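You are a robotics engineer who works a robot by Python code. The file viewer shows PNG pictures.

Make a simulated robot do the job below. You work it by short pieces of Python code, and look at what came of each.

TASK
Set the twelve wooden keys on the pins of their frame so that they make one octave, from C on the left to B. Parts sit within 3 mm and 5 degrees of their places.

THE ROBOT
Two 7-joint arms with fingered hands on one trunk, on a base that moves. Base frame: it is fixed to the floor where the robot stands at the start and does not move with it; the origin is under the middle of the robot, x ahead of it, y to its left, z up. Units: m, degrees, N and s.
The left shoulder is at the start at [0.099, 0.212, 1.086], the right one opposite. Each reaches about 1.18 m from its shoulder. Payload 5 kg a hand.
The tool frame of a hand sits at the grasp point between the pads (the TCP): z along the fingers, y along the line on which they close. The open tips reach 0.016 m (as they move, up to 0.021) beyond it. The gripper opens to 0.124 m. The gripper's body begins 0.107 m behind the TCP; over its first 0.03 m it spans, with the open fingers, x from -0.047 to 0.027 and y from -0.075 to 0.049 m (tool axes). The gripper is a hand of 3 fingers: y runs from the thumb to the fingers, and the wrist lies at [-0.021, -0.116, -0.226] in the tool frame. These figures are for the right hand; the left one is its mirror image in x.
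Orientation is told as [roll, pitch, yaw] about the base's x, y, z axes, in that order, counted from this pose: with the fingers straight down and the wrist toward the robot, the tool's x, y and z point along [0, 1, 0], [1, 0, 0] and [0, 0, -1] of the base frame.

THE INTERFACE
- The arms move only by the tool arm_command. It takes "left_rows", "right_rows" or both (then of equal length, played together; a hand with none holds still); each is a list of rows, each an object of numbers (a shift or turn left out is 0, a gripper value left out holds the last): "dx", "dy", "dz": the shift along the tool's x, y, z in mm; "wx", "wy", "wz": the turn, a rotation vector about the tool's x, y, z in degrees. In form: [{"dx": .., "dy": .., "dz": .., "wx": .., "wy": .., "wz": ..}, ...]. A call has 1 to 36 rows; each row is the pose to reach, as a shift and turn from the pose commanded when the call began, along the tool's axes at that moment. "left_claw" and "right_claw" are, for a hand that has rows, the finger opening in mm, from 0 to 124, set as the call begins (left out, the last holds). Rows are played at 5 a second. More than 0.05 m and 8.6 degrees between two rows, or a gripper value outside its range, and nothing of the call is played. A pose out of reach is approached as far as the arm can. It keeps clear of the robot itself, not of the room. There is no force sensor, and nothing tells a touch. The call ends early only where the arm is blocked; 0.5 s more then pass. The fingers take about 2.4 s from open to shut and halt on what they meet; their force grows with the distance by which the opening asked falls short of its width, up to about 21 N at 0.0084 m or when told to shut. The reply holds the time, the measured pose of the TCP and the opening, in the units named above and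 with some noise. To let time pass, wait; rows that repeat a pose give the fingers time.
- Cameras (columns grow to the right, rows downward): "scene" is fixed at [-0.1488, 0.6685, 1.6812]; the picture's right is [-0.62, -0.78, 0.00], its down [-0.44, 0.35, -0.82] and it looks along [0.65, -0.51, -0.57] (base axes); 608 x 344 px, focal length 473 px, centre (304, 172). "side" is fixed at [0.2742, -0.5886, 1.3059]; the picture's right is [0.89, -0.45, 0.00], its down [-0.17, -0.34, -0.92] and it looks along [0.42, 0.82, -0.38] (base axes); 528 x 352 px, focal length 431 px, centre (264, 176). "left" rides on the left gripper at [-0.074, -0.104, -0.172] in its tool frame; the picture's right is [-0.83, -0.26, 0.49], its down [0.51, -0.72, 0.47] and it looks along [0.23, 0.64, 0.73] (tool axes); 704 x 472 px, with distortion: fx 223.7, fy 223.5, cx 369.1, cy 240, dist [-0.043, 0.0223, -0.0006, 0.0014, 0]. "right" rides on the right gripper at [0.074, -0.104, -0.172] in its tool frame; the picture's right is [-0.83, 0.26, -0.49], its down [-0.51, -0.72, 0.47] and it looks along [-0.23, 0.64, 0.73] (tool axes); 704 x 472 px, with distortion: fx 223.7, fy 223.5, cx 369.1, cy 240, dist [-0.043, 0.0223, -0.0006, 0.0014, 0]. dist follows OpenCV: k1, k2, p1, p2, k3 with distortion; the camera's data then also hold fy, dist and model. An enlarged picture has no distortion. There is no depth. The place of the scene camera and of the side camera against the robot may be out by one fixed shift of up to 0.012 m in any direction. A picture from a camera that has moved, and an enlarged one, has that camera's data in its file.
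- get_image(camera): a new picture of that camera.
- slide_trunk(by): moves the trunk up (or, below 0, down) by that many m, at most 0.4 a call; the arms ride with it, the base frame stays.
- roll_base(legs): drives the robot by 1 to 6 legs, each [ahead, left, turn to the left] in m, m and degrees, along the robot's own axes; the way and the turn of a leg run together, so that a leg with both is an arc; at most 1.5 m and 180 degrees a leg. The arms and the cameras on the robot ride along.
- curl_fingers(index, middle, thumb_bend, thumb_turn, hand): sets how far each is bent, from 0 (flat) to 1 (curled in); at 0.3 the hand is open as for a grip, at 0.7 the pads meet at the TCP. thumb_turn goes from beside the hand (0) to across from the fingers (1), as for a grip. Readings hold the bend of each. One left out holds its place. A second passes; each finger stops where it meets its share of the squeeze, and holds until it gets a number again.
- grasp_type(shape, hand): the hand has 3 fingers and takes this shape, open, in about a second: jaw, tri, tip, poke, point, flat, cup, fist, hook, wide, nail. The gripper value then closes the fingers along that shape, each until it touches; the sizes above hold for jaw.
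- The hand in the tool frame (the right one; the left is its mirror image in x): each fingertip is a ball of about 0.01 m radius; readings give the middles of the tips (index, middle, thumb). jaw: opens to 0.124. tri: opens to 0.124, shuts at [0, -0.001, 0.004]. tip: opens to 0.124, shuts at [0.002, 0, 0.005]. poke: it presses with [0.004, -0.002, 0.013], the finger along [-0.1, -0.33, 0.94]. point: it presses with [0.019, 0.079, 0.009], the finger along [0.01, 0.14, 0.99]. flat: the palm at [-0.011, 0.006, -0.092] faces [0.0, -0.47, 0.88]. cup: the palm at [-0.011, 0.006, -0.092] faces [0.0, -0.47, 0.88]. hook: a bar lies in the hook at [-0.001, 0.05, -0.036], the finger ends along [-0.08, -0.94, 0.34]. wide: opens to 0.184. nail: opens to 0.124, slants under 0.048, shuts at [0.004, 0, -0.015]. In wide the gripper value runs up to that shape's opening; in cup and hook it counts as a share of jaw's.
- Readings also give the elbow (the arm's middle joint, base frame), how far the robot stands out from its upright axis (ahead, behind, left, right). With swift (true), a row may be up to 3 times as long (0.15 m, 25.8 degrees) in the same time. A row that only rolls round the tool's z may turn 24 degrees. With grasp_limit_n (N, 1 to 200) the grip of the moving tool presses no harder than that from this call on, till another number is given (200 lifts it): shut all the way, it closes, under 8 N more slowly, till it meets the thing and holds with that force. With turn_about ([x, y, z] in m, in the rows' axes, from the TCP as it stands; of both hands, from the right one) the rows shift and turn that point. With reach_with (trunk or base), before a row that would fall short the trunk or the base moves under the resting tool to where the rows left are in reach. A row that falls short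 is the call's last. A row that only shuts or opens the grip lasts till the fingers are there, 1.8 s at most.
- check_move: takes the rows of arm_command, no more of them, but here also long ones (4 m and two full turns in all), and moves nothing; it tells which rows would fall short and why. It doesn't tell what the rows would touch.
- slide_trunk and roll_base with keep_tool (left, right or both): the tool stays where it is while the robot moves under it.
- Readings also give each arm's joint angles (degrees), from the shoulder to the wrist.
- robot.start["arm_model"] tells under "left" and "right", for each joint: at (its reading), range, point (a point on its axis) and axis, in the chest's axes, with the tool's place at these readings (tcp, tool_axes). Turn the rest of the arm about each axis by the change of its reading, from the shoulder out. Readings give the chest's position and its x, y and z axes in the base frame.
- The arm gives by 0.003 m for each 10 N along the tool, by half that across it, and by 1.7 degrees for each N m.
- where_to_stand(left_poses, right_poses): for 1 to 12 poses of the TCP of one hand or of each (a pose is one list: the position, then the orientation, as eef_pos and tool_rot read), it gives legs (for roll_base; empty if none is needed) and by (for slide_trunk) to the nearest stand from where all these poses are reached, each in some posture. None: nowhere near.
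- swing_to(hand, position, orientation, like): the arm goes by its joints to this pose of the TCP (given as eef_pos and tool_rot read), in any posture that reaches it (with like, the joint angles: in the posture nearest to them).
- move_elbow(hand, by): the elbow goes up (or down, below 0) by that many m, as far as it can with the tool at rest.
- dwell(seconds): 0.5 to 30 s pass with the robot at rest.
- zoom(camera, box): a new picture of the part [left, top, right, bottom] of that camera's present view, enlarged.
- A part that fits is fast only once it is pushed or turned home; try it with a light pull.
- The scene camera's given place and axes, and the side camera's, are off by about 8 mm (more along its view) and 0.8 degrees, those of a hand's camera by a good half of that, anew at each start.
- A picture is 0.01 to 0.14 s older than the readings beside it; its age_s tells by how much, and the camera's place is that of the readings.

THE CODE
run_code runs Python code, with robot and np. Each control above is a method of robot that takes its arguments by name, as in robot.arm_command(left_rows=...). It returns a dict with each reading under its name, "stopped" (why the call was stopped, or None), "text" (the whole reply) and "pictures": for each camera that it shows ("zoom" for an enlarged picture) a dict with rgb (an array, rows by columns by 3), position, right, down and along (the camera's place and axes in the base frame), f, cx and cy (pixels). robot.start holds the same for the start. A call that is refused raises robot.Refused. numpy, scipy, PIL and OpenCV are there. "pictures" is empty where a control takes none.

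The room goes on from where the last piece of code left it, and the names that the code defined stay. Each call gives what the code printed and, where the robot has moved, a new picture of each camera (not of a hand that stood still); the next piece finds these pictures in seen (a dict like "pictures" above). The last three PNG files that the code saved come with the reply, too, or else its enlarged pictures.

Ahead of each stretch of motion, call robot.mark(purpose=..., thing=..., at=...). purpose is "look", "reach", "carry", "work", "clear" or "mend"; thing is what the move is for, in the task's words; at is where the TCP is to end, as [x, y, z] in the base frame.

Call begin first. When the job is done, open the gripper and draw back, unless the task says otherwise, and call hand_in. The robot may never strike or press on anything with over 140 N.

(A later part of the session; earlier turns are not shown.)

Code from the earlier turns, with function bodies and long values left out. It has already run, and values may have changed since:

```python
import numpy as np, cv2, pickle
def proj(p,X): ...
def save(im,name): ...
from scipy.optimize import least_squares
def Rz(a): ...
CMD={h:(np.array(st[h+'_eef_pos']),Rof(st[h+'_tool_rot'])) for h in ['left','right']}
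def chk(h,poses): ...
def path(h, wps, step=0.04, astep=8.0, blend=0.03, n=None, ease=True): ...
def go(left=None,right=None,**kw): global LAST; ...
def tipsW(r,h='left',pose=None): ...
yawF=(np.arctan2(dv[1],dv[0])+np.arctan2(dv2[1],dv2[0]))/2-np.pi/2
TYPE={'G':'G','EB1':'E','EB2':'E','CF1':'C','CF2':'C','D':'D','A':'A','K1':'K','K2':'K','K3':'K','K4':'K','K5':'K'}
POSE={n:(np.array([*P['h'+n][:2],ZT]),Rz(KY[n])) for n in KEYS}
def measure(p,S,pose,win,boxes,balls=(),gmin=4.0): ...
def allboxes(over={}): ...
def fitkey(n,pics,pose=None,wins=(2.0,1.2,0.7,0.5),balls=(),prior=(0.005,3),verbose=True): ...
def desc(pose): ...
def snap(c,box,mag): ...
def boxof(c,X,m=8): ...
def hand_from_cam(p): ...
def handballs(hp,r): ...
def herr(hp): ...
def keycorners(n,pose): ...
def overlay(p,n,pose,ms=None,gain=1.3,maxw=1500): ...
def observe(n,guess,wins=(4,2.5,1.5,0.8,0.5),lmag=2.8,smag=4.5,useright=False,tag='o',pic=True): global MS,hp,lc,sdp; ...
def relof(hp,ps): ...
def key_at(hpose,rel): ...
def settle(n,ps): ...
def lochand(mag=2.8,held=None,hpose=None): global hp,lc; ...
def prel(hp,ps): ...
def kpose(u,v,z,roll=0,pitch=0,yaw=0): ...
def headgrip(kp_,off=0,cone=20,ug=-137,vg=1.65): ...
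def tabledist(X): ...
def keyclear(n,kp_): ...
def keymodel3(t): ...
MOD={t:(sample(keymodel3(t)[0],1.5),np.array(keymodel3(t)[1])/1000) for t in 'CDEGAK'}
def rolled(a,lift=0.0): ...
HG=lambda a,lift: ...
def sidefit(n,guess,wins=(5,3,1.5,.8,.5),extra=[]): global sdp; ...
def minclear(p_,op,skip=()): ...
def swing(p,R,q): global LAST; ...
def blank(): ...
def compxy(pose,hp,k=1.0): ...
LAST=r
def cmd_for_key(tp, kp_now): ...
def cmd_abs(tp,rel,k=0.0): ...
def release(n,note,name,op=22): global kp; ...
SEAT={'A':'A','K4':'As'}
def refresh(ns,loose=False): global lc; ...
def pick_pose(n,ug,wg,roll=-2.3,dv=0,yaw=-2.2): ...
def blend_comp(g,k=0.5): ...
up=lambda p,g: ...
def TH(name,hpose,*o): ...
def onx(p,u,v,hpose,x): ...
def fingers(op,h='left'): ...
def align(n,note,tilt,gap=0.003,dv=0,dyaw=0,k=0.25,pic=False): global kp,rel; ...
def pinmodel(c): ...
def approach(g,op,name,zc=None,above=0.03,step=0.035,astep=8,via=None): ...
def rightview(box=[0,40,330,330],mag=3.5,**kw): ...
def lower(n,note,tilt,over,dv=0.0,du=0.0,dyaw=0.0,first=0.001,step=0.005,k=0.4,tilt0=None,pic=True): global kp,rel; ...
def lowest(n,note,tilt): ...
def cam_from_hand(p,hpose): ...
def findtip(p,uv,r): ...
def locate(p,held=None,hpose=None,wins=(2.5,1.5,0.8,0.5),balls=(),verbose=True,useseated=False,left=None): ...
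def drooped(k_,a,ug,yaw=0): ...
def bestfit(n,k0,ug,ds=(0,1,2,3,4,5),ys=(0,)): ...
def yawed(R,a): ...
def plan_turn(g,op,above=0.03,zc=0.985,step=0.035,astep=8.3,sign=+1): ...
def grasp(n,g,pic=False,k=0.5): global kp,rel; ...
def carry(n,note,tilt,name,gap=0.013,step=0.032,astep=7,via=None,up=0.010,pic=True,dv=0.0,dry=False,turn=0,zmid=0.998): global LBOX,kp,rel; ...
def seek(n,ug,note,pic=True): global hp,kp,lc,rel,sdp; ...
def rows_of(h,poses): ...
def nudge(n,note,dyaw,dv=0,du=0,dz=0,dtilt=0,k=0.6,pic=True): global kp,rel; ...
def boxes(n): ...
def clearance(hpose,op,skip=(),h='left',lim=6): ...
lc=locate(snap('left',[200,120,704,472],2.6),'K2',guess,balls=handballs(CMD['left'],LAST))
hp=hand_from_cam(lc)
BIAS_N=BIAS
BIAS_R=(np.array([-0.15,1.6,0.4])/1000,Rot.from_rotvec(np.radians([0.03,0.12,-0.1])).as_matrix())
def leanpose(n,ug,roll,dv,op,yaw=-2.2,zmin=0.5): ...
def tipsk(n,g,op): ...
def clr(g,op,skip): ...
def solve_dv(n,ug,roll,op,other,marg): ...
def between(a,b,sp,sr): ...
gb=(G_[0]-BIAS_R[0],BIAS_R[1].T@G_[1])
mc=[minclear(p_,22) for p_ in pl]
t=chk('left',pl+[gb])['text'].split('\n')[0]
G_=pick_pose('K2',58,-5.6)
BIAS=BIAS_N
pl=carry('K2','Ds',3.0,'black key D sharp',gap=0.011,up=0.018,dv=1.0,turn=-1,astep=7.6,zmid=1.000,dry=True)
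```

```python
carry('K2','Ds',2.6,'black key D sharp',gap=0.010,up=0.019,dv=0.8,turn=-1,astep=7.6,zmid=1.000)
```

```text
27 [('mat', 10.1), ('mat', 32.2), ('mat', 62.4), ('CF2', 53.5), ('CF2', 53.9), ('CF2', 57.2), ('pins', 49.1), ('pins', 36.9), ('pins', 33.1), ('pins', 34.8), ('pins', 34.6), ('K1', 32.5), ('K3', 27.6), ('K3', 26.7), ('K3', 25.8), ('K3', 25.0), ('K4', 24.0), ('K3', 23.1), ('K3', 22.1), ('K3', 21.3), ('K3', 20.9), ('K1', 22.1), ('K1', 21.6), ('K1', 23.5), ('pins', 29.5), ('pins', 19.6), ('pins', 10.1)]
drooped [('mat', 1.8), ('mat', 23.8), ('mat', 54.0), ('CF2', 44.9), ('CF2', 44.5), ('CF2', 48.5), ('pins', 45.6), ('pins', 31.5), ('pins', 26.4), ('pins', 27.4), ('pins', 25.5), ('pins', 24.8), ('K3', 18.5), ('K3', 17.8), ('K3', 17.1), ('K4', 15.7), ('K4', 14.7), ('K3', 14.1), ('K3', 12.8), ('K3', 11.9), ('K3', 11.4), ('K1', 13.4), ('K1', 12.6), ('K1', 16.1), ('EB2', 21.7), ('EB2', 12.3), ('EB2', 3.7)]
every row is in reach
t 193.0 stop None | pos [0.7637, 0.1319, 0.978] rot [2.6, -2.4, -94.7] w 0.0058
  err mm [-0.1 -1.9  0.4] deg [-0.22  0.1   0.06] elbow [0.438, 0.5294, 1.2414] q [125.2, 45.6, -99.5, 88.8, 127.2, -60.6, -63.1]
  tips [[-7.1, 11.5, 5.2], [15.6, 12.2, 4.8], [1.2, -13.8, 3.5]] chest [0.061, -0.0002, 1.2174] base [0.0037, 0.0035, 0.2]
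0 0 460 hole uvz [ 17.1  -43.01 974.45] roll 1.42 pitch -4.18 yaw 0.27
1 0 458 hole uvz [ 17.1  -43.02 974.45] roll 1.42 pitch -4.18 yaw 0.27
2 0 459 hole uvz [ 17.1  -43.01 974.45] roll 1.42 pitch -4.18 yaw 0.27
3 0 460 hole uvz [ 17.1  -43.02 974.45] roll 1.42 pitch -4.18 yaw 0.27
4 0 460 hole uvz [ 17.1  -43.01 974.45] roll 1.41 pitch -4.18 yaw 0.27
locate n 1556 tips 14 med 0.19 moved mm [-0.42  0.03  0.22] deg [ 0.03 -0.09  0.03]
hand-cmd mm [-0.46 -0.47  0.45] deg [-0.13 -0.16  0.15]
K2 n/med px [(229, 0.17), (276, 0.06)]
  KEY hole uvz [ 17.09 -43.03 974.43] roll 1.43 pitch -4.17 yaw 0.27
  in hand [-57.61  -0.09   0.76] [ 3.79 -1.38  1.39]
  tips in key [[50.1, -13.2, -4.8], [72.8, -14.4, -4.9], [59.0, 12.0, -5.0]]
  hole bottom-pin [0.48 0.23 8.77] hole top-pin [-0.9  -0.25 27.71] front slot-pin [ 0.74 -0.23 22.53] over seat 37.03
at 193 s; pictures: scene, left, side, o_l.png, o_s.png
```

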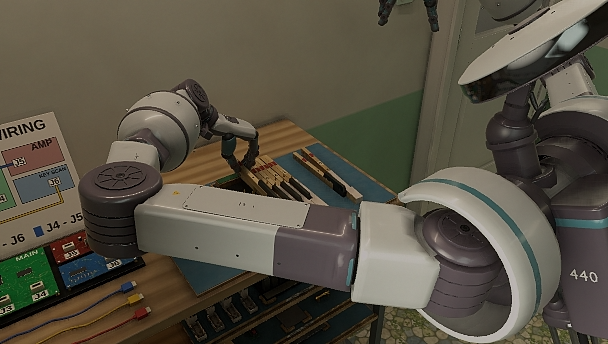

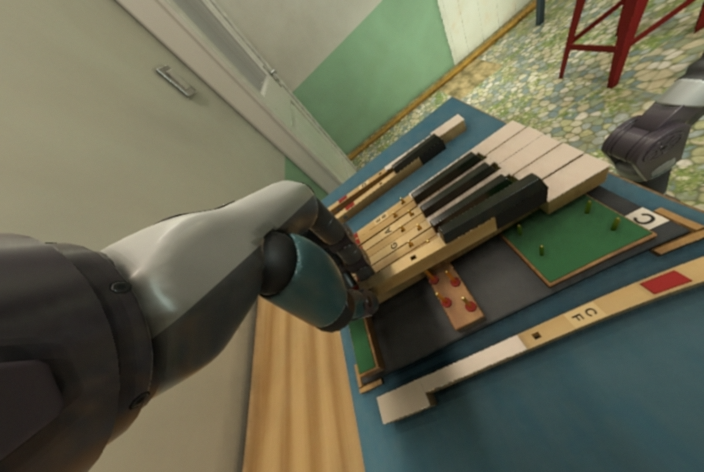

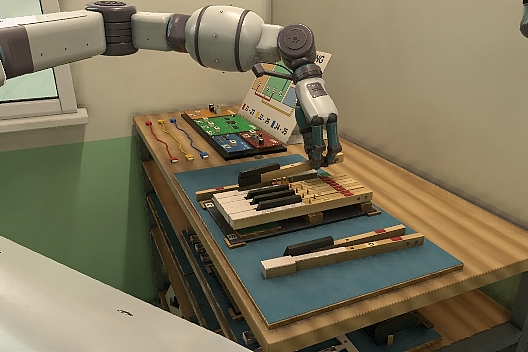

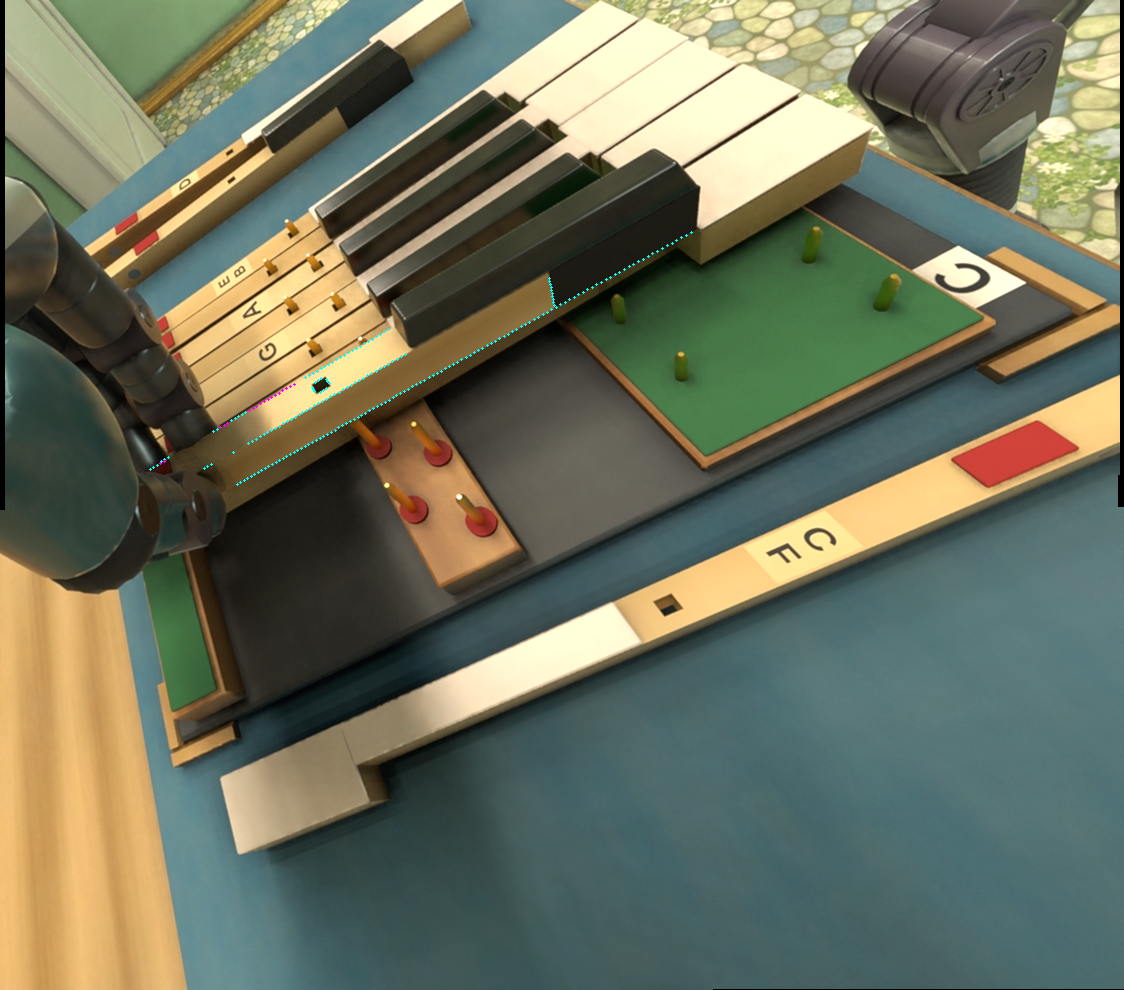

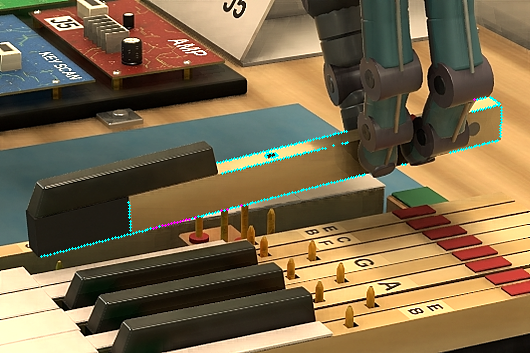

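```python
ov=lowest('K2','Ds',5.9)
lower('K2','Ds',5.9,ov+0.2,dv=0.1,du=0.1,tilt0=4.2,k=0.4,first=0.0015,step=0.0055)
```

```text
lowest 13.0 front pin engaged 4.4
t 194.7 stop None | pos [0.7626, 0.1334, 0.9553] rot [4.6, -3.8, -95.1] w 0.0051
  err mm [-0.5 -0.1 -0.5] deg [-0.12 -0.06  0.02] elbow [0.4309, 0.5353, 1.2216] q [122.5, 46.7, -98.4, 89.9, 126.2, -58.0, -65.4]
  tips [[-7.1, 11.5, 5.2], [15.6, 12.2, 4.8], [1.2, -13.8, 3.5]] chest [0.061, -0.0002, 1.2175] base [0.0037, 0.0035, 0.2]
locate n 1596 tips 14 med 0.2 moved mm [-0.62 -0.02  0.42] deg [ 0.08 -0.17  0.04]
hand-cmd mm [-0.47  0.18  0.02] deg [ 0.08 -0.18 -0.02]
K2 n/med px [(231, 0.14), (161, 0.1)]
  KEY hole uvz [ 16.81 -42.13 950.35] roll -0.09 pitch -5.88 yaw -0.14
  in hand [-57.37  -0.38   0.77] [ 3.62 -1.27  1.3 ]
  tips in key [[49.9, -13.3, -4.7], [72.6, -14.6, -4.7], [58.8, 11.8, -4.8]]
  hole bottom-pin [  0.77   0.61 -15.26] hole top-pin [-1.17  0.65  3.64] front slot-pin [ 1.29  0.85 -4.4 ] over seat 12.95
  finger clearance {'CF1': [3.2, 5.7, 27.1], 'EB2': [-0.0, 0.3, 14.3]}
at 195 s; pictures: scene, left, side, o_l.png, o_s.png
```

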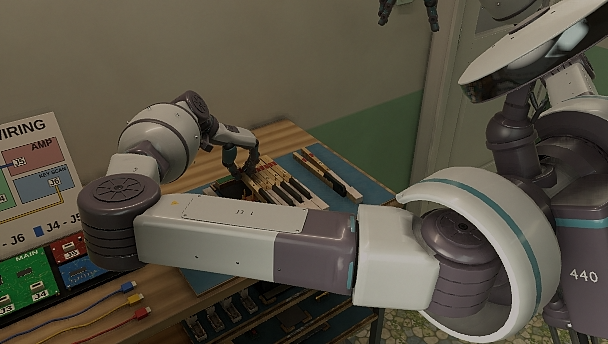

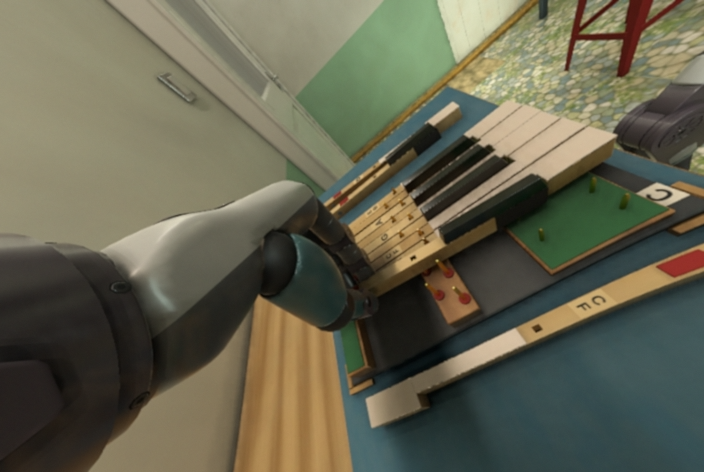

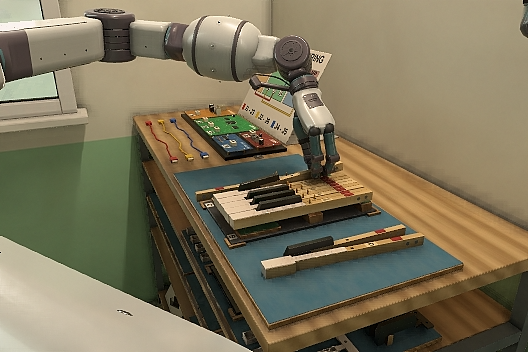

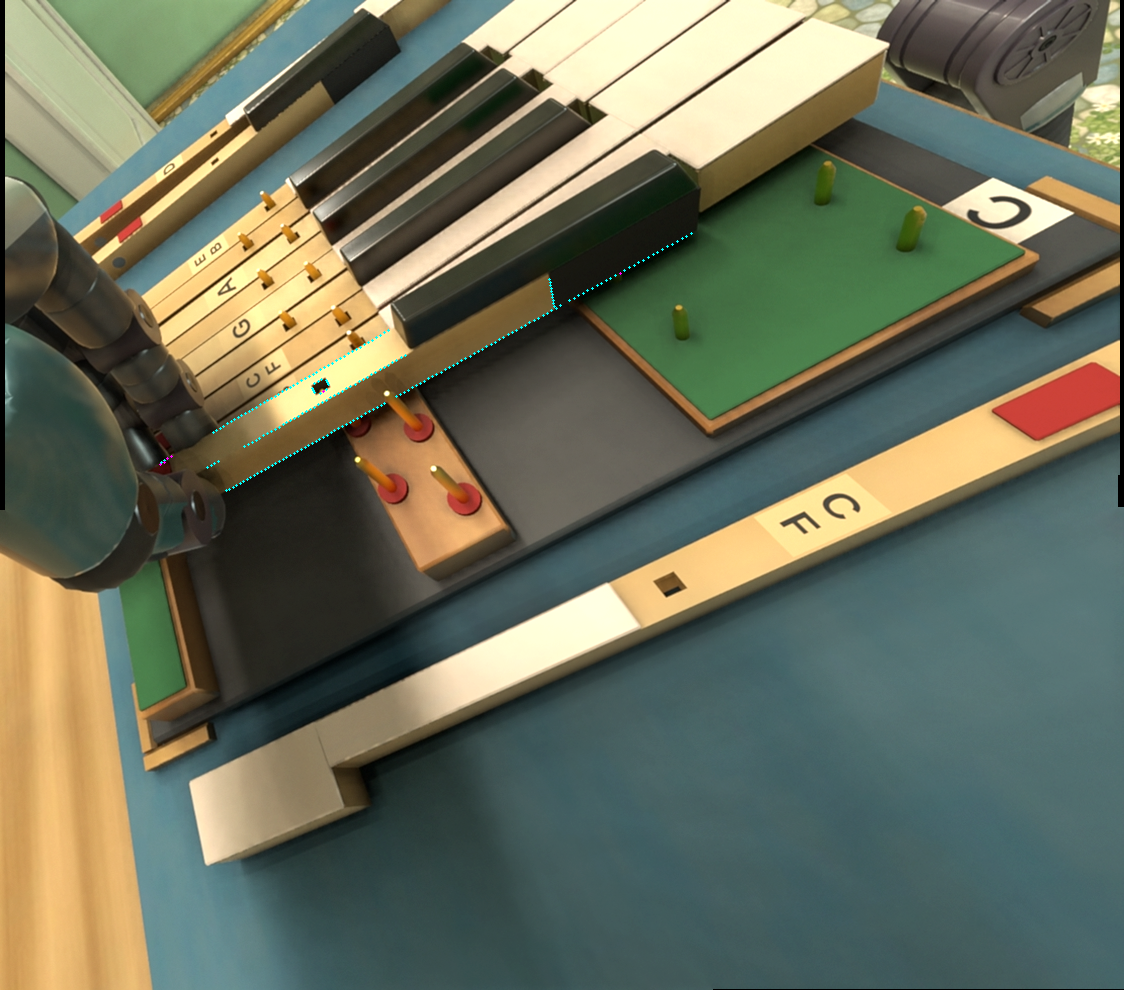

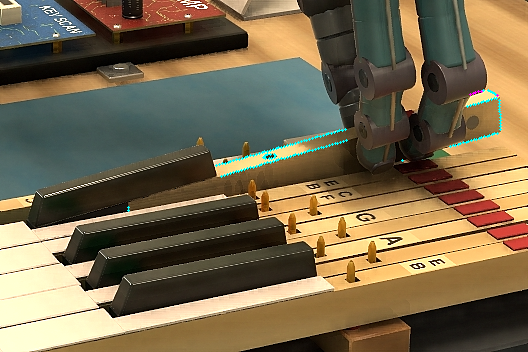

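```python
release('K2','Ds','black key D sharp'); SEAT['K2']='Ds'; refresh(['EB2','CF1','K5','D'])
for ug in (-132,-136,-140,-144):
    print(ug,clearance(pick_pose('D',ug,-4.0),32,lim=8))
k_=POSE['D']
for a in (-5,-7,-9):
    c=k_[0]+k_[1]@[-0.138,0,0]; R_=Rz(np.radians(a)); POSE['D']=(c+R_@(k_[0]-c)+Rz(yawF)@[0,-0.003,0],R_@k_[1]); print(a,desc(POSE['D']),clearance(pick_pose('D',60,-5.5),22,skip=['D'],lim=20))
POSE['D']=k_
```

```text
t 196.1 stop None | pos [0.7626, 0.1334, 0.9556] rot [4.6, -3.6, -95.2] w 0.0224
  err mm [-0.5 -0.1 -0.2] deg [ 0.08 -0.08 -0.08] elbow [0.4309, 0.5353, 1.2216] q [122.5, 46.7, -98.4, 89.8, 126.2, -58.1, -65.4]
  tips [[-7.8, 21.1, 4.8], [15.4, 21.4, 4.4], [0.3, -22.0, 3.3]] chest [0.061, -0.0002, 1.2175] base [0.0037, 0.0035, 0.2]
locate n 1588 tips 15 med 0.21 moved mm [-0.64 -0.06  0.48] deg [ 0.09 -0.19  0.02]
hand-cmd mm [-0.49  0.16  0.38] deg [ 0.07 -0.18 -0.06]
K2 n/med px [(252, 0.25), (141, 0.14)]
  KEY hole uvz [ 18.7  -43.   937.77] roll 0.39 pitch -0.05 yaw -0.16
  in hand [-56.51  -0.37  13.85] [4.13 4.54 1.7 ]
  tips in key [[47.2, -21.9, 14.4], [70.3, -22.7, 16.7], [56.4, 21.0, 13.6]]
  hole bottom-pin [  0.73  -0.09 -27.95] hole top-pin [ 0.72 -0.22 -8.95] front slot-pin [ 0.73  0.17 -7.15] over seat 0.37
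EB2 hole uvz [  0.61 -57.02 937.79] roll -0.49 pitch 0.02 yaw -0.01 [(280, 0.14), (320, 0.21)]
CF1 hole uvz [  0.43 -71.31 937.46] roll 2.11 pitch 0.07 yaw 0.16 [(286, 0.4), (217, 0.26)]
K5 hole uvz [  18.14 -256.46  909.83] roll -0.43 pitch -0.04 yaw -0.36 [(262, 0.1), (346, 0.19)]
D hole uvz [  10.29 -282.55  909.79] roll -0.45 pitch -0.01 yaw -4.98 [(573, 0.1), (269, 0.25)]
-132 {'K5': [35.2, 28.1, 5.3], 'D': [4.8, 5.9, 3.1], 'mat': [2.8, 2.2, 1.7]}
-136 {'D': [4.8, 5.9, 3.1], 'mat': [2.8, 2.2, 1.7]}
-140 {'D': [4.8, 5.9, 3.1], 'mat': [2.8, 2.2, 1.7]}
-144 {'D': [4.8, 5.9, 3.1], 'mat': [2.8, 2.2, 1.7]}
-5 hole uvz [   8.73 -297.49  909.87] roll 0.00 pitch 0.00 yaw -9.98 {'K5': [54.3, 59.5, 7.5], 'mat': [0.9, 0.5, 0.2]}
-7 hole uvz [   7.81 -302.21  909.87] roll 0.00 pitch 0.00 yaw -11.98 {'K5': [60.7, 66.6, 12.8], 'mat': [0.9, 0.5, 0.2]}
-9 hole uvz [   6.73 -306.91  909.87] roll 0.00 pitch 0.00 yaw -13.98 {'K5': [66.9, 73.7, 18.3], 'mat': [0.9, 0.5, 0.2]}
at 196 s; pictures: scene, left, side, o_l.png, o_s.png
```

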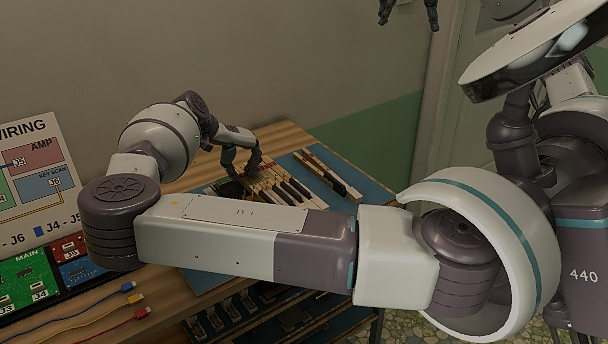

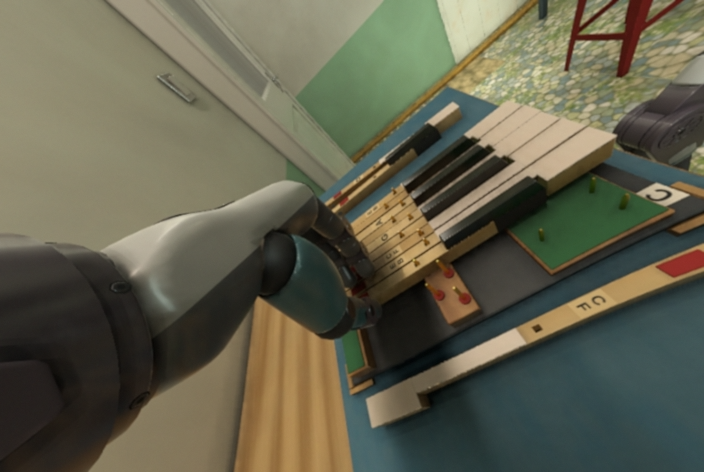

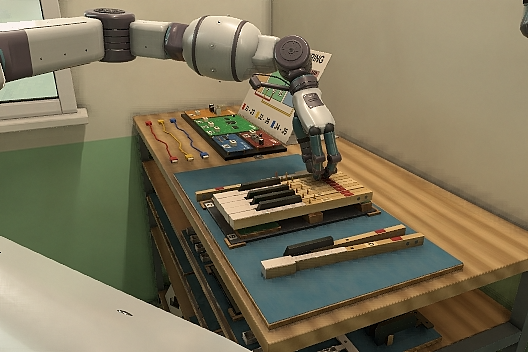

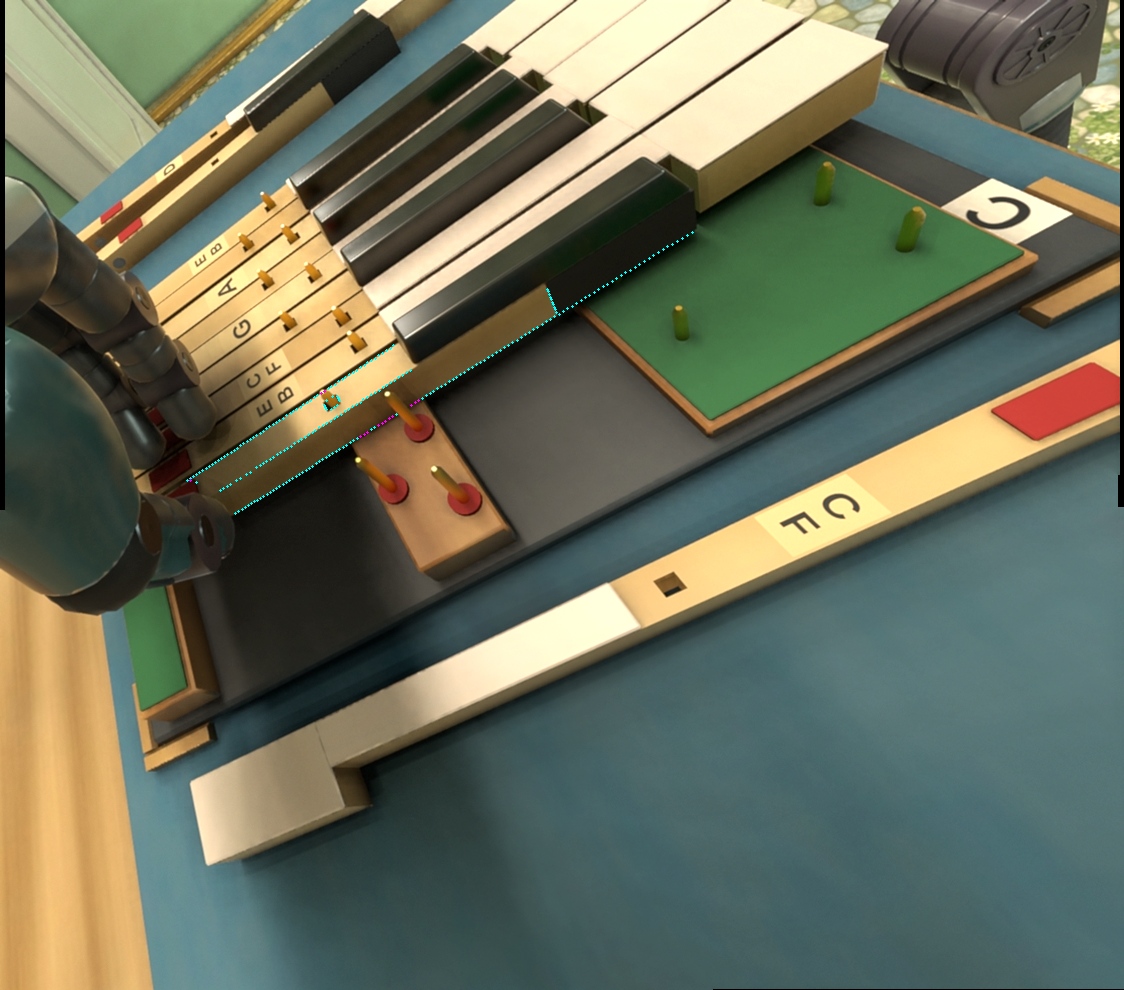

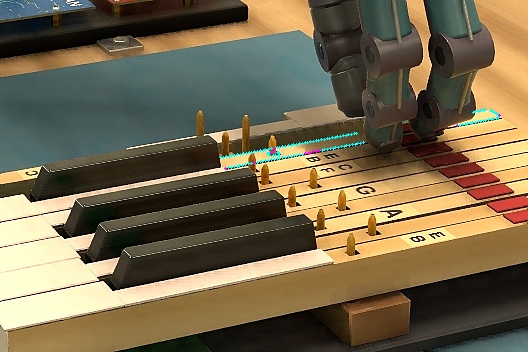

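```python
G_=pick_pose('D',-135,-4.2); print(clearance(G_,33,lim=8))
c0=CMD['left']; pre=(G_[0]+[0,0,0.03],G_[1])
pl=path('left',[(np.array([*c0[0][:2],0.985]),c0[1]),(np.array([*(0.25*c0[0]+0.75*G_[0])[:2],0.985]),G_[1]),(G_[0]+[0,0,0.055],G_[1]),pre],step=0.038,blend=0.03)
mc=[minclear(p_,33) for p_ in pl]; print(len(pl),mc); t=chk('left',pl+[G_])['text'].split('\n')[0]; print(t)
if 'every' in t and min(x[1] for x in mc)>4:
    robot.mark(purpose='reach',thing='key D',at=G_[0].round(4).tolist())
    go(left=pl,left_claw=33); LBOX=[200,120,704,472]; lochand(mag=2.5); save(lc['rgb'],'l.png')
    print('tips in key',((tipsW(LAST,pose=hp)-POSE['D'][0])@POSE['D'][1]*1000).round(1).tolist())
```

```text
{'D': [5.3, 6.4, 3.6], 'mat': [2.7, 2.0, 1.5]}
12 [('CF1', 13.8), ('K1', 30.4), ('pins', 22.5), ('pins', 19.4), ('K3', 16.8), ('K4', 16.5), ('K4', 19.8), ('EB1', 35.2), ('K5', 36.6), ('K5', 33.0), ('K5', 20.6), ('K5', 14.3)]
every row is in reach
t 198.9 stop None | pos [0.5525, -0.0823, 0.9395] rot [0.0, -2.3, -100.4] w 0.0316
  err mm [ 1.   0.2 -0.6] deg [0.   0.   0.11] elbow [0.489, 0.4556, 1.27] q [128.5, 34.4, -107.2, 116.2, 111.3, -40.1, -31.0]
  tips [[-7.7, 26.0, 4.7], [15.9, 25.8, 4.1], [0.0, -27.4, 3.1]] chest [0.0594, -0.0002, 1.2203] base [0.0037, 0.0035, 0.2]
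locate n 674 tips 0 med 0.14 moved mm [-0.89  0.15 -0.37] deg [-0.02 -0.11  0.17]
hand-cmd mm [ 0.23  0.43 -0.64] deg [ 0.1  -0.16  0.1 ]
tips in key [[-143.5, -26.7, 25.9], [-119.9, -27.4, 26.5], [-133.9, 26.4, 25.5]]
at 199 s; pictures: scene, left, side, l.png
```

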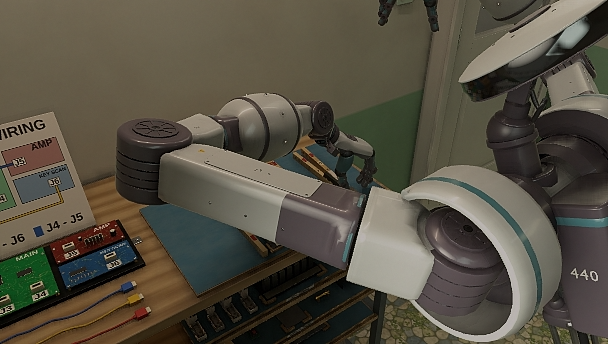

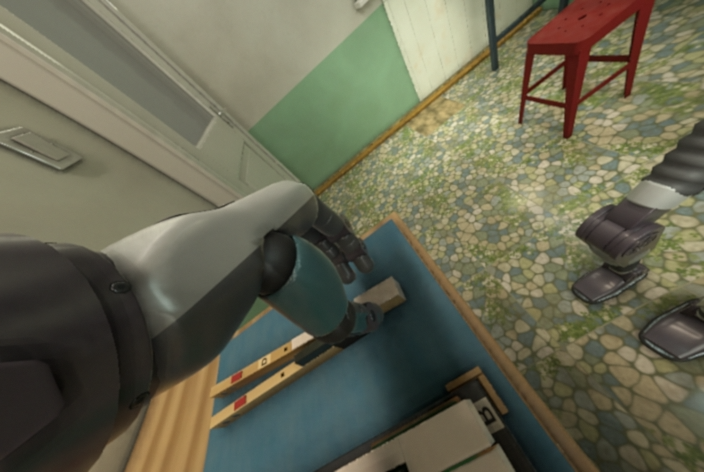

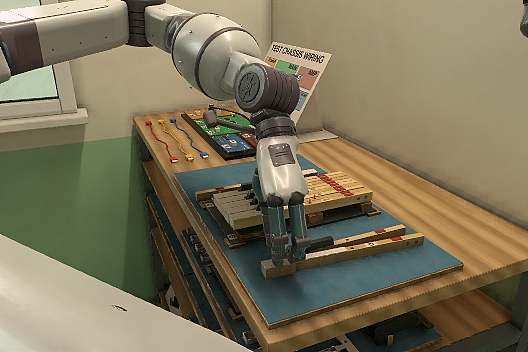

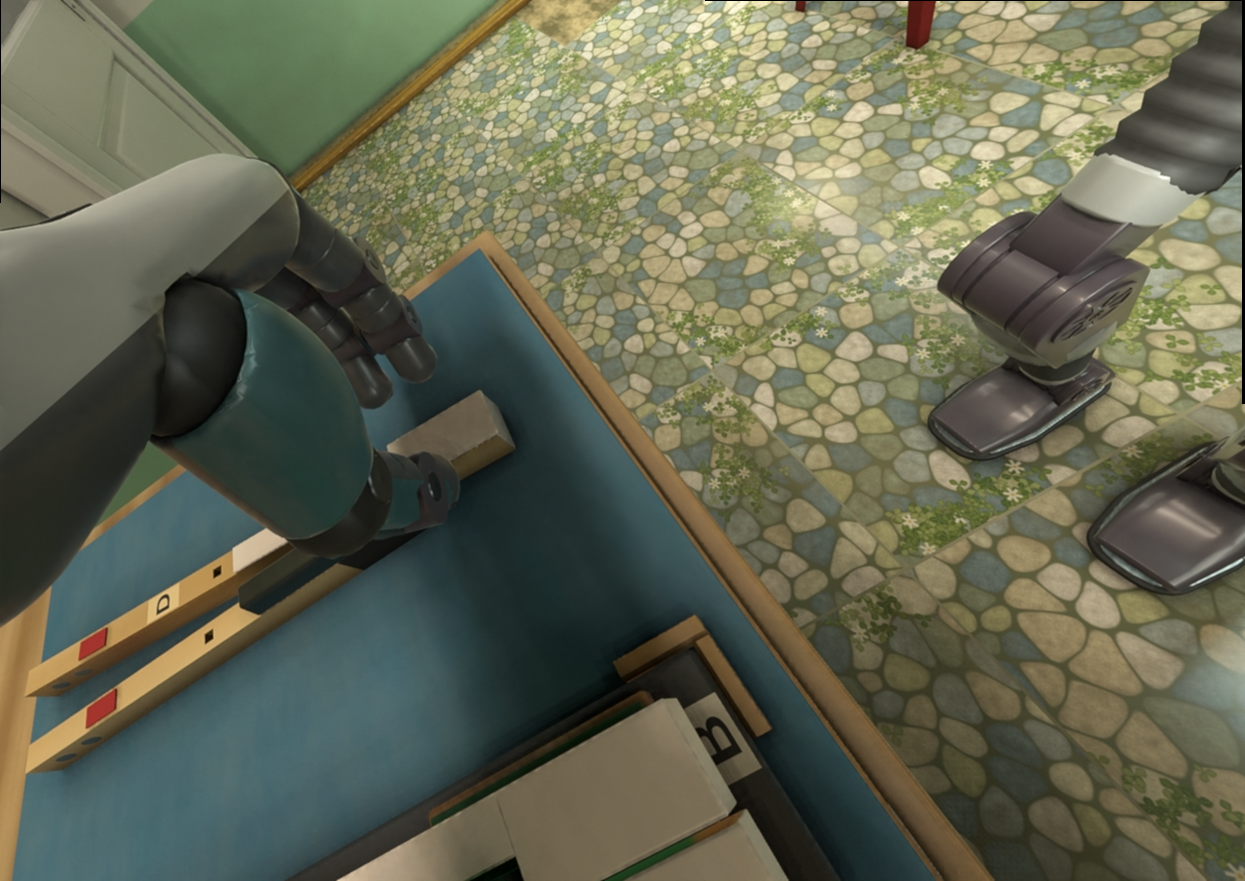

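```python
gc=blend_comp(G_,0.3); e=(gc[0]+Rz(yawF)@[-0.002,-0.004,0.0006],yawed(gc[1],-6.3)); print(clearance(e,33,skip=['D'],lim=12))
go(left=path('left',[gc],step=0.014)); go(left=[gc],left_claw=0); print(LAST['left_gripper_width'])
assert 0.013<LAST['left_gripper_width']<0.026
k0=POSE['D']; rel=relof(G_,k0)
robot.mark(purpose='work',thing='key D',at=e[0].round(4).tolist())
go(left=path('left',[e],step=0.01,astep=1.8))
robot.mark(purpose='clear',thing='key D',at=(e[0]+[0,0,0.03]).round(4).tolist())
go(left=[e],left_claw=32)
guess=settle('D',key_at((e[0]+BIAS[0],e[1]),rel)); POSE['D']=guess; print(desc(guess))
lc=locate(snap('left',[180,120,704,472],2.5),'D',guess,balls=handballs(CMD['left'],LAST)); hp=hand_from_cam(lc); print(herr(hp))
bl=[(c,r*0.8) for c,r in handballs(hp,LAST)[:21]]
sdp=snap('side',boxof('side',keycorners('D',guess),14),4.5); out=[]
for a in (-2,-1,0,1,2,3):
    c=guess[0]+guess[1]@[-0.135,0,0]; R_=Rz(np.radians(a)); ps,ms,es=fitkey('D',[lc,sdp],pose=(c+R_@(guess[0]-c),R_@guess[1]),wins=(4,2.5,1.5,.8,.5),balls=bl,verbose=False)
    out.append((sum((np.abs(x)<0.5).sum() for x in es),ps,ms)); print(a,out[-1][0],desc(ps))
_,ps,ms=max(out,key=lambda x:x[0])
save(overlay(lc,'D',ps,ms[0]),'o_l.png'); save(overlay(sdp,'D',ps,ms[1]),'o_s.png')
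```

```text
{'K5': [42.7, 35.5, 6.5], 'mat': [3.5, 2.8, 2.2]}
t 200.1 stop None | pos [0.5523, -0.0834, 0.9106] rot [-0.1, -2.3, -100.4] w 0.032
  err mm [ 1.  -0.6  0.3] deg [0.13 0.01 0.09] elbow [0.4925, 0.4472, 1.2544] q [126.3, 33.7, -109.0, 115.4, 109.2, -38.1, -31.5]
  tips [[-7.7, 26.0, 4.7], [15.9, 25.8, 4.1], [0.0, -27.4, 3.1]] chest [0.0597, -0.0001, 1.2238] base [0.0039, 0.0035, 0.2]
t 201.2 stop None | pos [0.5525, -0.0823, 0.9096] rot [0.1, -2.3, -100.4] w 0.0186
  err mm [ 1.2  0.5 -0.7] deg [ 0.1  -0.18  0.1 ] elbow [0.4911, 0.4505, 1.2526] q [126.4, 33.8, -108.9, 115.5, 109.1, -38.0, -31.5]
  tips [[-8.7, 17.9, 5.0], [14.9, 16.6, 5.3], [-0.2, -21.2, 3.4]] chest [0.0605, 0.0003, 1.2217] base [0.0037, 0.0035, 0.2]
0.0186
t 202.4 stop None | pos [0.5497, -0.086, 0.9104] rot [0.1, -2.4, -106.8] w 0.0162
  err mm [ 0.6  0.7 -0.5] deg [-0.02 -0.16 -0.  ] elbow [0.4948, 0.4435, 1.2393] q [124.0, 33.0, -106.0, 113.5, 113.1, -42.5, -39.9]
  tips [[-8.1, 16.1, 5.8], [15.9, 15.7, 5.4], [-0.2, -21.2, 3.4]] chest [0.0604, 0.0004, 1.2217] base [0.0037, 0.0035, 0.2]
t 203.8 stop None | pos [0.5496, -0.0861, 0.9107] rot [0.1, -2.5, -106.7] w 0.0326
  err mm [ 0.5  0.6 -0.2] deg [-0.11 -0.13  0.1 ] elbow [0.4967, 0.4438, 1.2366] q [124.0, 33.0, -106.0, 113.5, 113.1, -42.5, -39.9]
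  tips [[-7.8, 25.9, 4.6], [16.7, 25.1, 4.9], [0.0, -26.7, 2.8]] chest [0.0603, 0.0003, 1.2218] base [0.0037, 0.0035, 0.2]
hole uvz [   6.31 -301.29  909.87] roll 0.00 pitch 0.00 yaw -11.26
locate n 383 tips 0 med 0.12 moved mm [1.23 0.22 2.89] deg [-0.13  0.54  0.15]
hand-cmd mm [-0.03 -0.09  2.79] deg [-0.01  0.49  0.08]
-2 105 hole uvz [   4.25 -303.76  912.04] roll -10.34 pitch 0.45 yaw -13.69
-1 473 hole uvz [   3.04 -303.22  913.52] roll 0.24 pitch -1.10 yaw -12.07
0 849 hole uvz [   6.51 -299.2   910.25] roll -0.20 pitch 0.23 yaw -10.23
1 850 hole uvz [   6.51 -299.2   910.25] roll -0.21 pitch 0.23 yaw -10.23
2 847 hole uvz [   6.51 -299.2   910.25] roll -0.21 pitch 0.23 yaw -10.23
3 470 hole uvz [   9.4  -295.12  906.99] roll -0.37 pitch 1.51 yaw -8.45
at 204 s; pictures: scene, left, side, o_l.png, o_s.png
```

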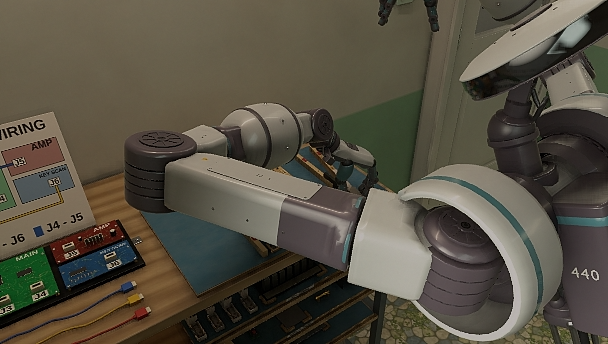

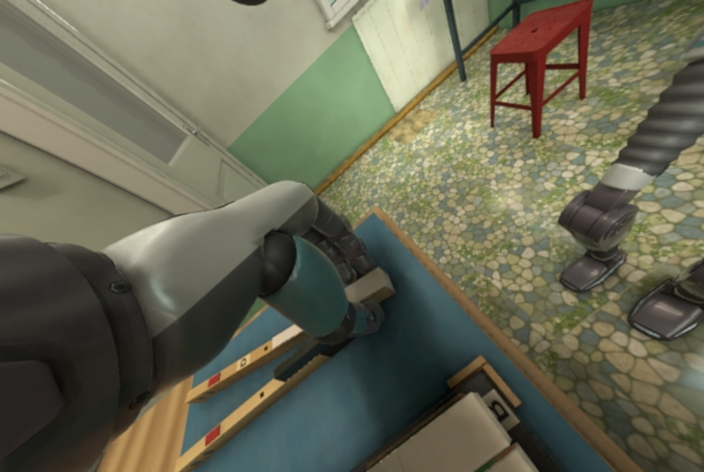

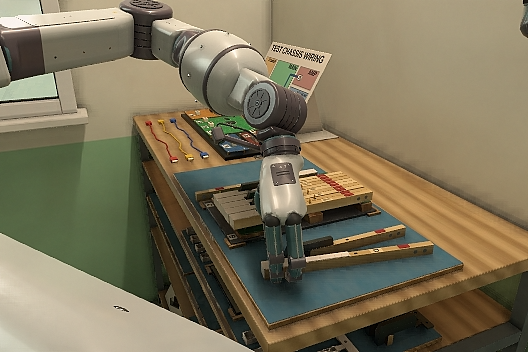

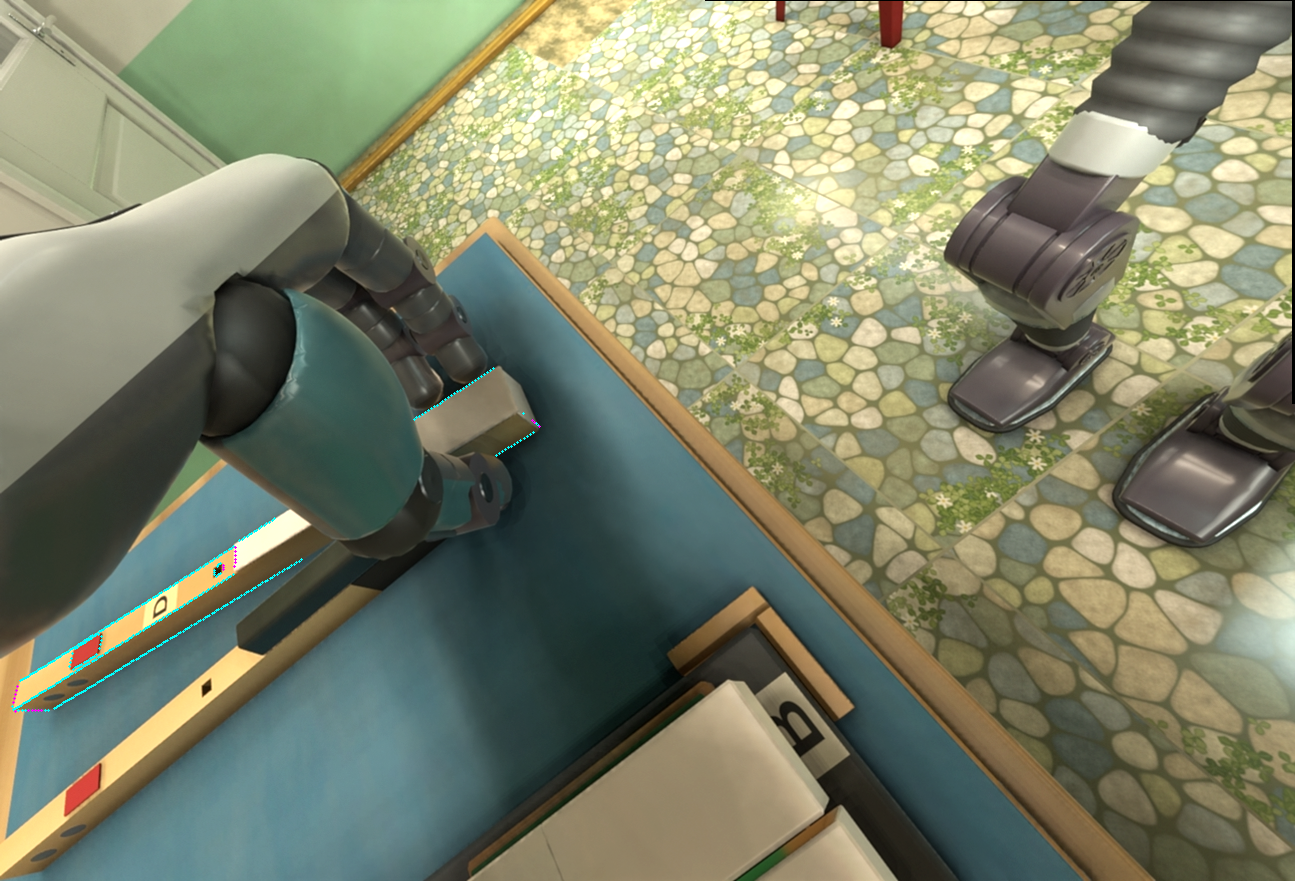

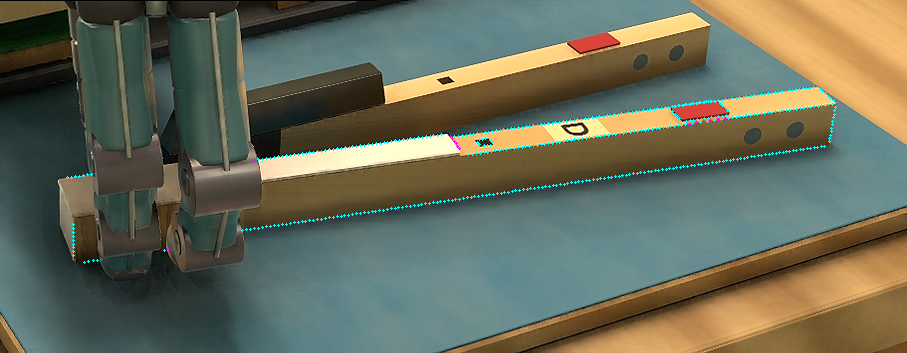

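```python
POSE['D']=settle('D',ps)
def flatfit(n,pic,pose,wins=(3,2,1.2,.7,.5),balls=()):
    S=MOD[TYPE[n]][0]
    for win in wins:
        i,u,nn=measure(pic,S,pose,win,allboxes({n:pose}),balls)
        mk=lambda d:(pose[0]+[d[0],d[1],0],Rz(d[2])@pose[1])
        f=lambda d:((proj(pic,S['X'][i]@mk(d)[1].T+mk(d)[0])-u)*nn).sum(1)
        s=least_squares(f,np.zeros(3),loss='cauchy',f_scale=max(0.7,win),x_scale=0.001); pose=mk(s.x)
    print(n,desc(pose),len(i),np.median(np.abs(s.fun)).round(2)); return pose
bl=handballs((CMD['left'][0]+BIAS[0],CMD['left'][1]),LAST)
for n in ('D','K5'): POSE[n]=flatfit(n,sdp,POSE[n],balls=bl)
G_=pick_pose('D',60,-5.5); print(clearance(G_,22,skip=['D'],lim=20))
c0=CMD['left']; pre=(G_[0]+[0,0,0.028],G_[1])
pl=path('left',[(np.array([*c0[0][:2],0.957]),c0[1]),(np.array([*G_[0][:2],0.952]),G_[1]),pre],step=0.036,blend=0.025)
print(len(pl),[minclear(p_,22) for p_ in pl]); print(chk('left',pl+[G_])['text'].split('\n')[0]); blank()
```

```text
D hole uvz [   6.48 -298.69  909.87] roll 0.00 pitch 0.00 yaw -10.54 485 0.06
K5 hole uvz [  18.15 -255.87  909.87] roll 0.00 pitch 0.00 yaw -0.76 359 0.06
{'K5': [56.3, 61.5, 9.2], 'mat': [0.9, 0.5, 0.2]}
9 [('D', -0.5), ('K5', 14.9), ('K5', 14.9), ('K5', 14.5), ('K5', 16.0), ('K5', 29.4), ('D', 29.6), ('D', 24.8), ('D', 15.4)]
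every row is in reach
at 204 s; pictures: scene, side, x.png
```

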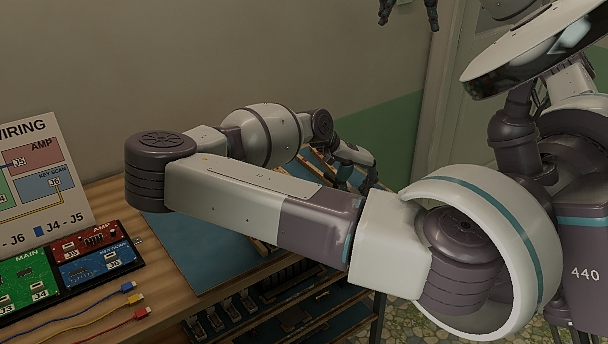

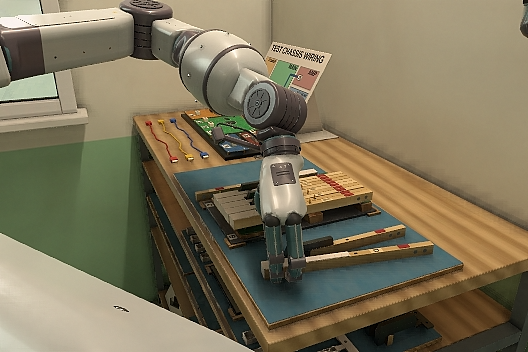

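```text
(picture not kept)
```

```python
print([minclear(p_,32) for p_ in pl])
robot.mark(purpose='reach',thing='key D',at=G_[0].round(4).tolist())
go(left=pl); LBOX=[300,120,704,472]; lochand(); refresh(['D','K5'])
G_=pick_pose('D',60,-5.6); print(clearance(G_,22,skip=['D'],lim=20)); blank()
```

```text
[('D', 3.5), ('K5', 13.8), ('K5', 14.8), ('K5', 14.0), ('K5', 13.6), ('K5', 27.2), ('K5', 28.7), ('K5', 26.3), ('D', 18.2)]
t 206.1 stop None | pos [0.7378, -0.1324, 0.9373] rot [-0.1, -2.2, -106.2] w 0.0319
  err mm [-0.6 -0.1  0.5] deg [ 0.12  0.07 -0.14] elbow [0.5376, 0.338, 1.2128] q [120.1, 19.6, -98.2, 79.0, 125.5, -58.2, -58.8]
  tips [[-7.6, 25.0, 4.1], [16.7, 25.1, 4.9], [0.0, -26.7, 2.8]] chest [0.0605, 0.0005, 1.2215] base [0.0037, 0.0035, 0.2]
locate n 813 tips 1 med 0.09 moved mm [0.98 0.48 0.64] deg [ 0.07  0.11 -0.22]
hand-cmd mm [0.59 0.65 0.39] deg [ 0.19  0.06 -0.29]
D hole uvz [   6.52 -298.68  909.86] roll -0.04 pitch 0.02 yaw -10.52 [(454, 0.08), (363, 0.06)]
K5 hole uvz [  18.09 -255.86  909.86] roll -0.04 pitch -0.03 yaw -0.76 [(210, 0.06), (426, 0.08)]
{'K5': [56.3, 61.5, 9.1], 'mat': [0.8, 0.4, 0.1]}
at 206 s; pictures: scene, left, side, x.png
```

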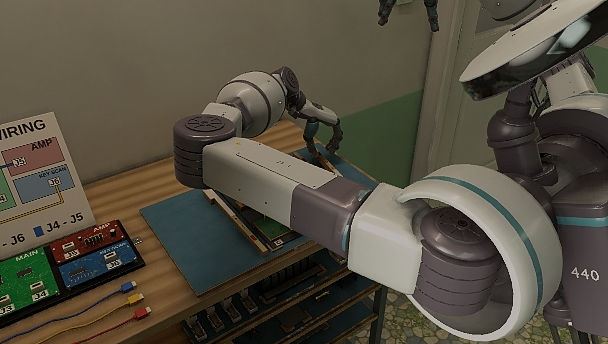

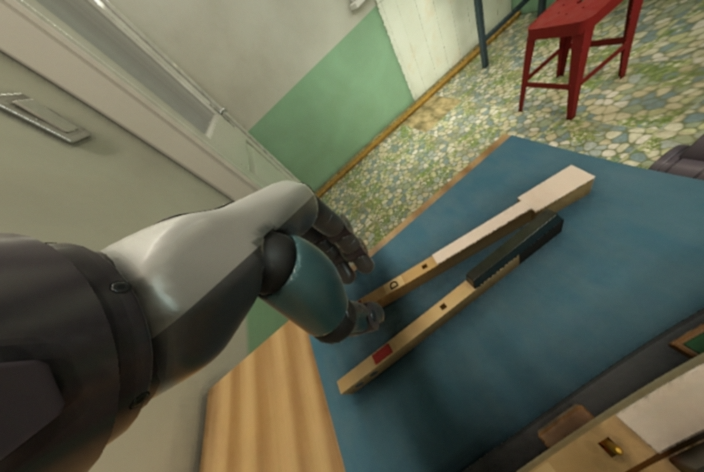

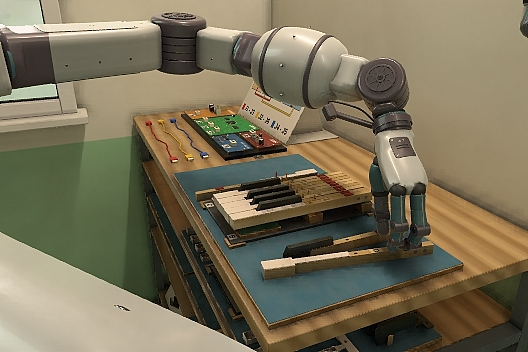

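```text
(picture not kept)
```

```python
gc=blend_comp(G_,0.4); go(left=path('left',[gc],step=0.014),left_claw=22); go(left=[gc],left_claw=0)
kp=observe('D',POSE['D'],pic=False); rel=relof(hp,kp); refresh(['K5']); print(keyclear('D',kp))
c0=CMD['left']; viaD=[(c0[0]+[0,-0.003,0.03],yawed(c0[1],1.0)),(np.array([*c0[0][:2],0.992]),yawed(c0[1],2.5))]
pl=carry('D','D',1.8,'key D',gap=0.011,up=0.019,dv=1.5,via=viaD,dry=True,step=0.034); blank()
```

```text
t 207.4 stop None | pos [0.739, -0.1334, 0.9087] rot [-0.3, -2.6, -105.9] w 0.0224
  err mm [ 0.8 -0.7  0.1] deg [-0.06  0.36 -0.02] elbow [0.5402, 0.3395, 1.1953] q [117.7, 19.6, -98.1, 78.7, 124.1, -56.8, -59.2]
  tips [[-8.3, 19.1, 4.9], [15.9, 20.9, 4.8], [-0.2, -19.6, 3.4]] chest [0.0602, 0.0002, 1.2215] base [0.0037, 0.0035, 0.2]
t 208.8 stop None | pos [0.7384, -0.1326, 0.9099] rot [-0.2, -2.5, -105.9] w 0.0072
  err mm [0.2 0.1 1.3] deg [ 0.01  0.24 -0.01] elbow [0.5413, 0.3393, 1.198] q [117.8, 19.6, -98.1, 78.7, 124.0, -56.9, -59.1]
  tips [[-8.1, 11.2, 4.9], [14.9, 11.7, 3.7], [-0.6, -15.6, 3.4]] chest [0.0603, 0.0005, 1.2215] base [0.0037, 0.0035, 0.2]
locate n 436 tips 0 med 0.07 moved mm [-0.27  0.52  0.34] deg [-0.06  0.28  0.18]
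hand-cmd mm [0.13 0.45 0.45] deg [0.06 0.23 0.11]
D n/med px [(314, 0.07), (396, 0.09)]
  KEY hole uvz [   6.85 -297.64  909.92] roll 0.53 pitch 0.02 yaw -10.29
  in hand [-59.69  -0.33  -0.7 ] [ 2.97 -0.28  2.16]
  tips in key [[51.1, -13.8, -5.1], [74.1, -15.1, -4.0], [59.6, 12.8, -5.1]]
K5 hole uvz [  18.08 -255.87  909.87] roll -0.01 pitch -0.01 yaw -0.76 [(171, 0.05), (426, 0.07)]
('mat', -0.1)
13 [('K5', 8.3), ('K5', 13.2), ('K5', 37.4), ('K5', 49.8), ('K5', 50.8), ('EB1', 41.7), ('K4', 26.1), ('K4', 22.7), ('K3', 21.8), ('K1', 23.0), ('K2', 22.4), ('K2', 14.2), ('K2', 5.4)]
drooped [('mat', -1.0), ('K5', 13.0), ('K5', 29.0), ('K5', 41.0), ('K5', 42.2), ('EB1', 33.3), ('K4', 18.8), ('K4', 14.3), ('K3', 13.4), ('K1', 14.6), ('K2', 14.0), ('K2', 6.5), ('EB2', 3.0)]
every row is in reach
at 209 s; pictures: scene, left, side, x.png
```

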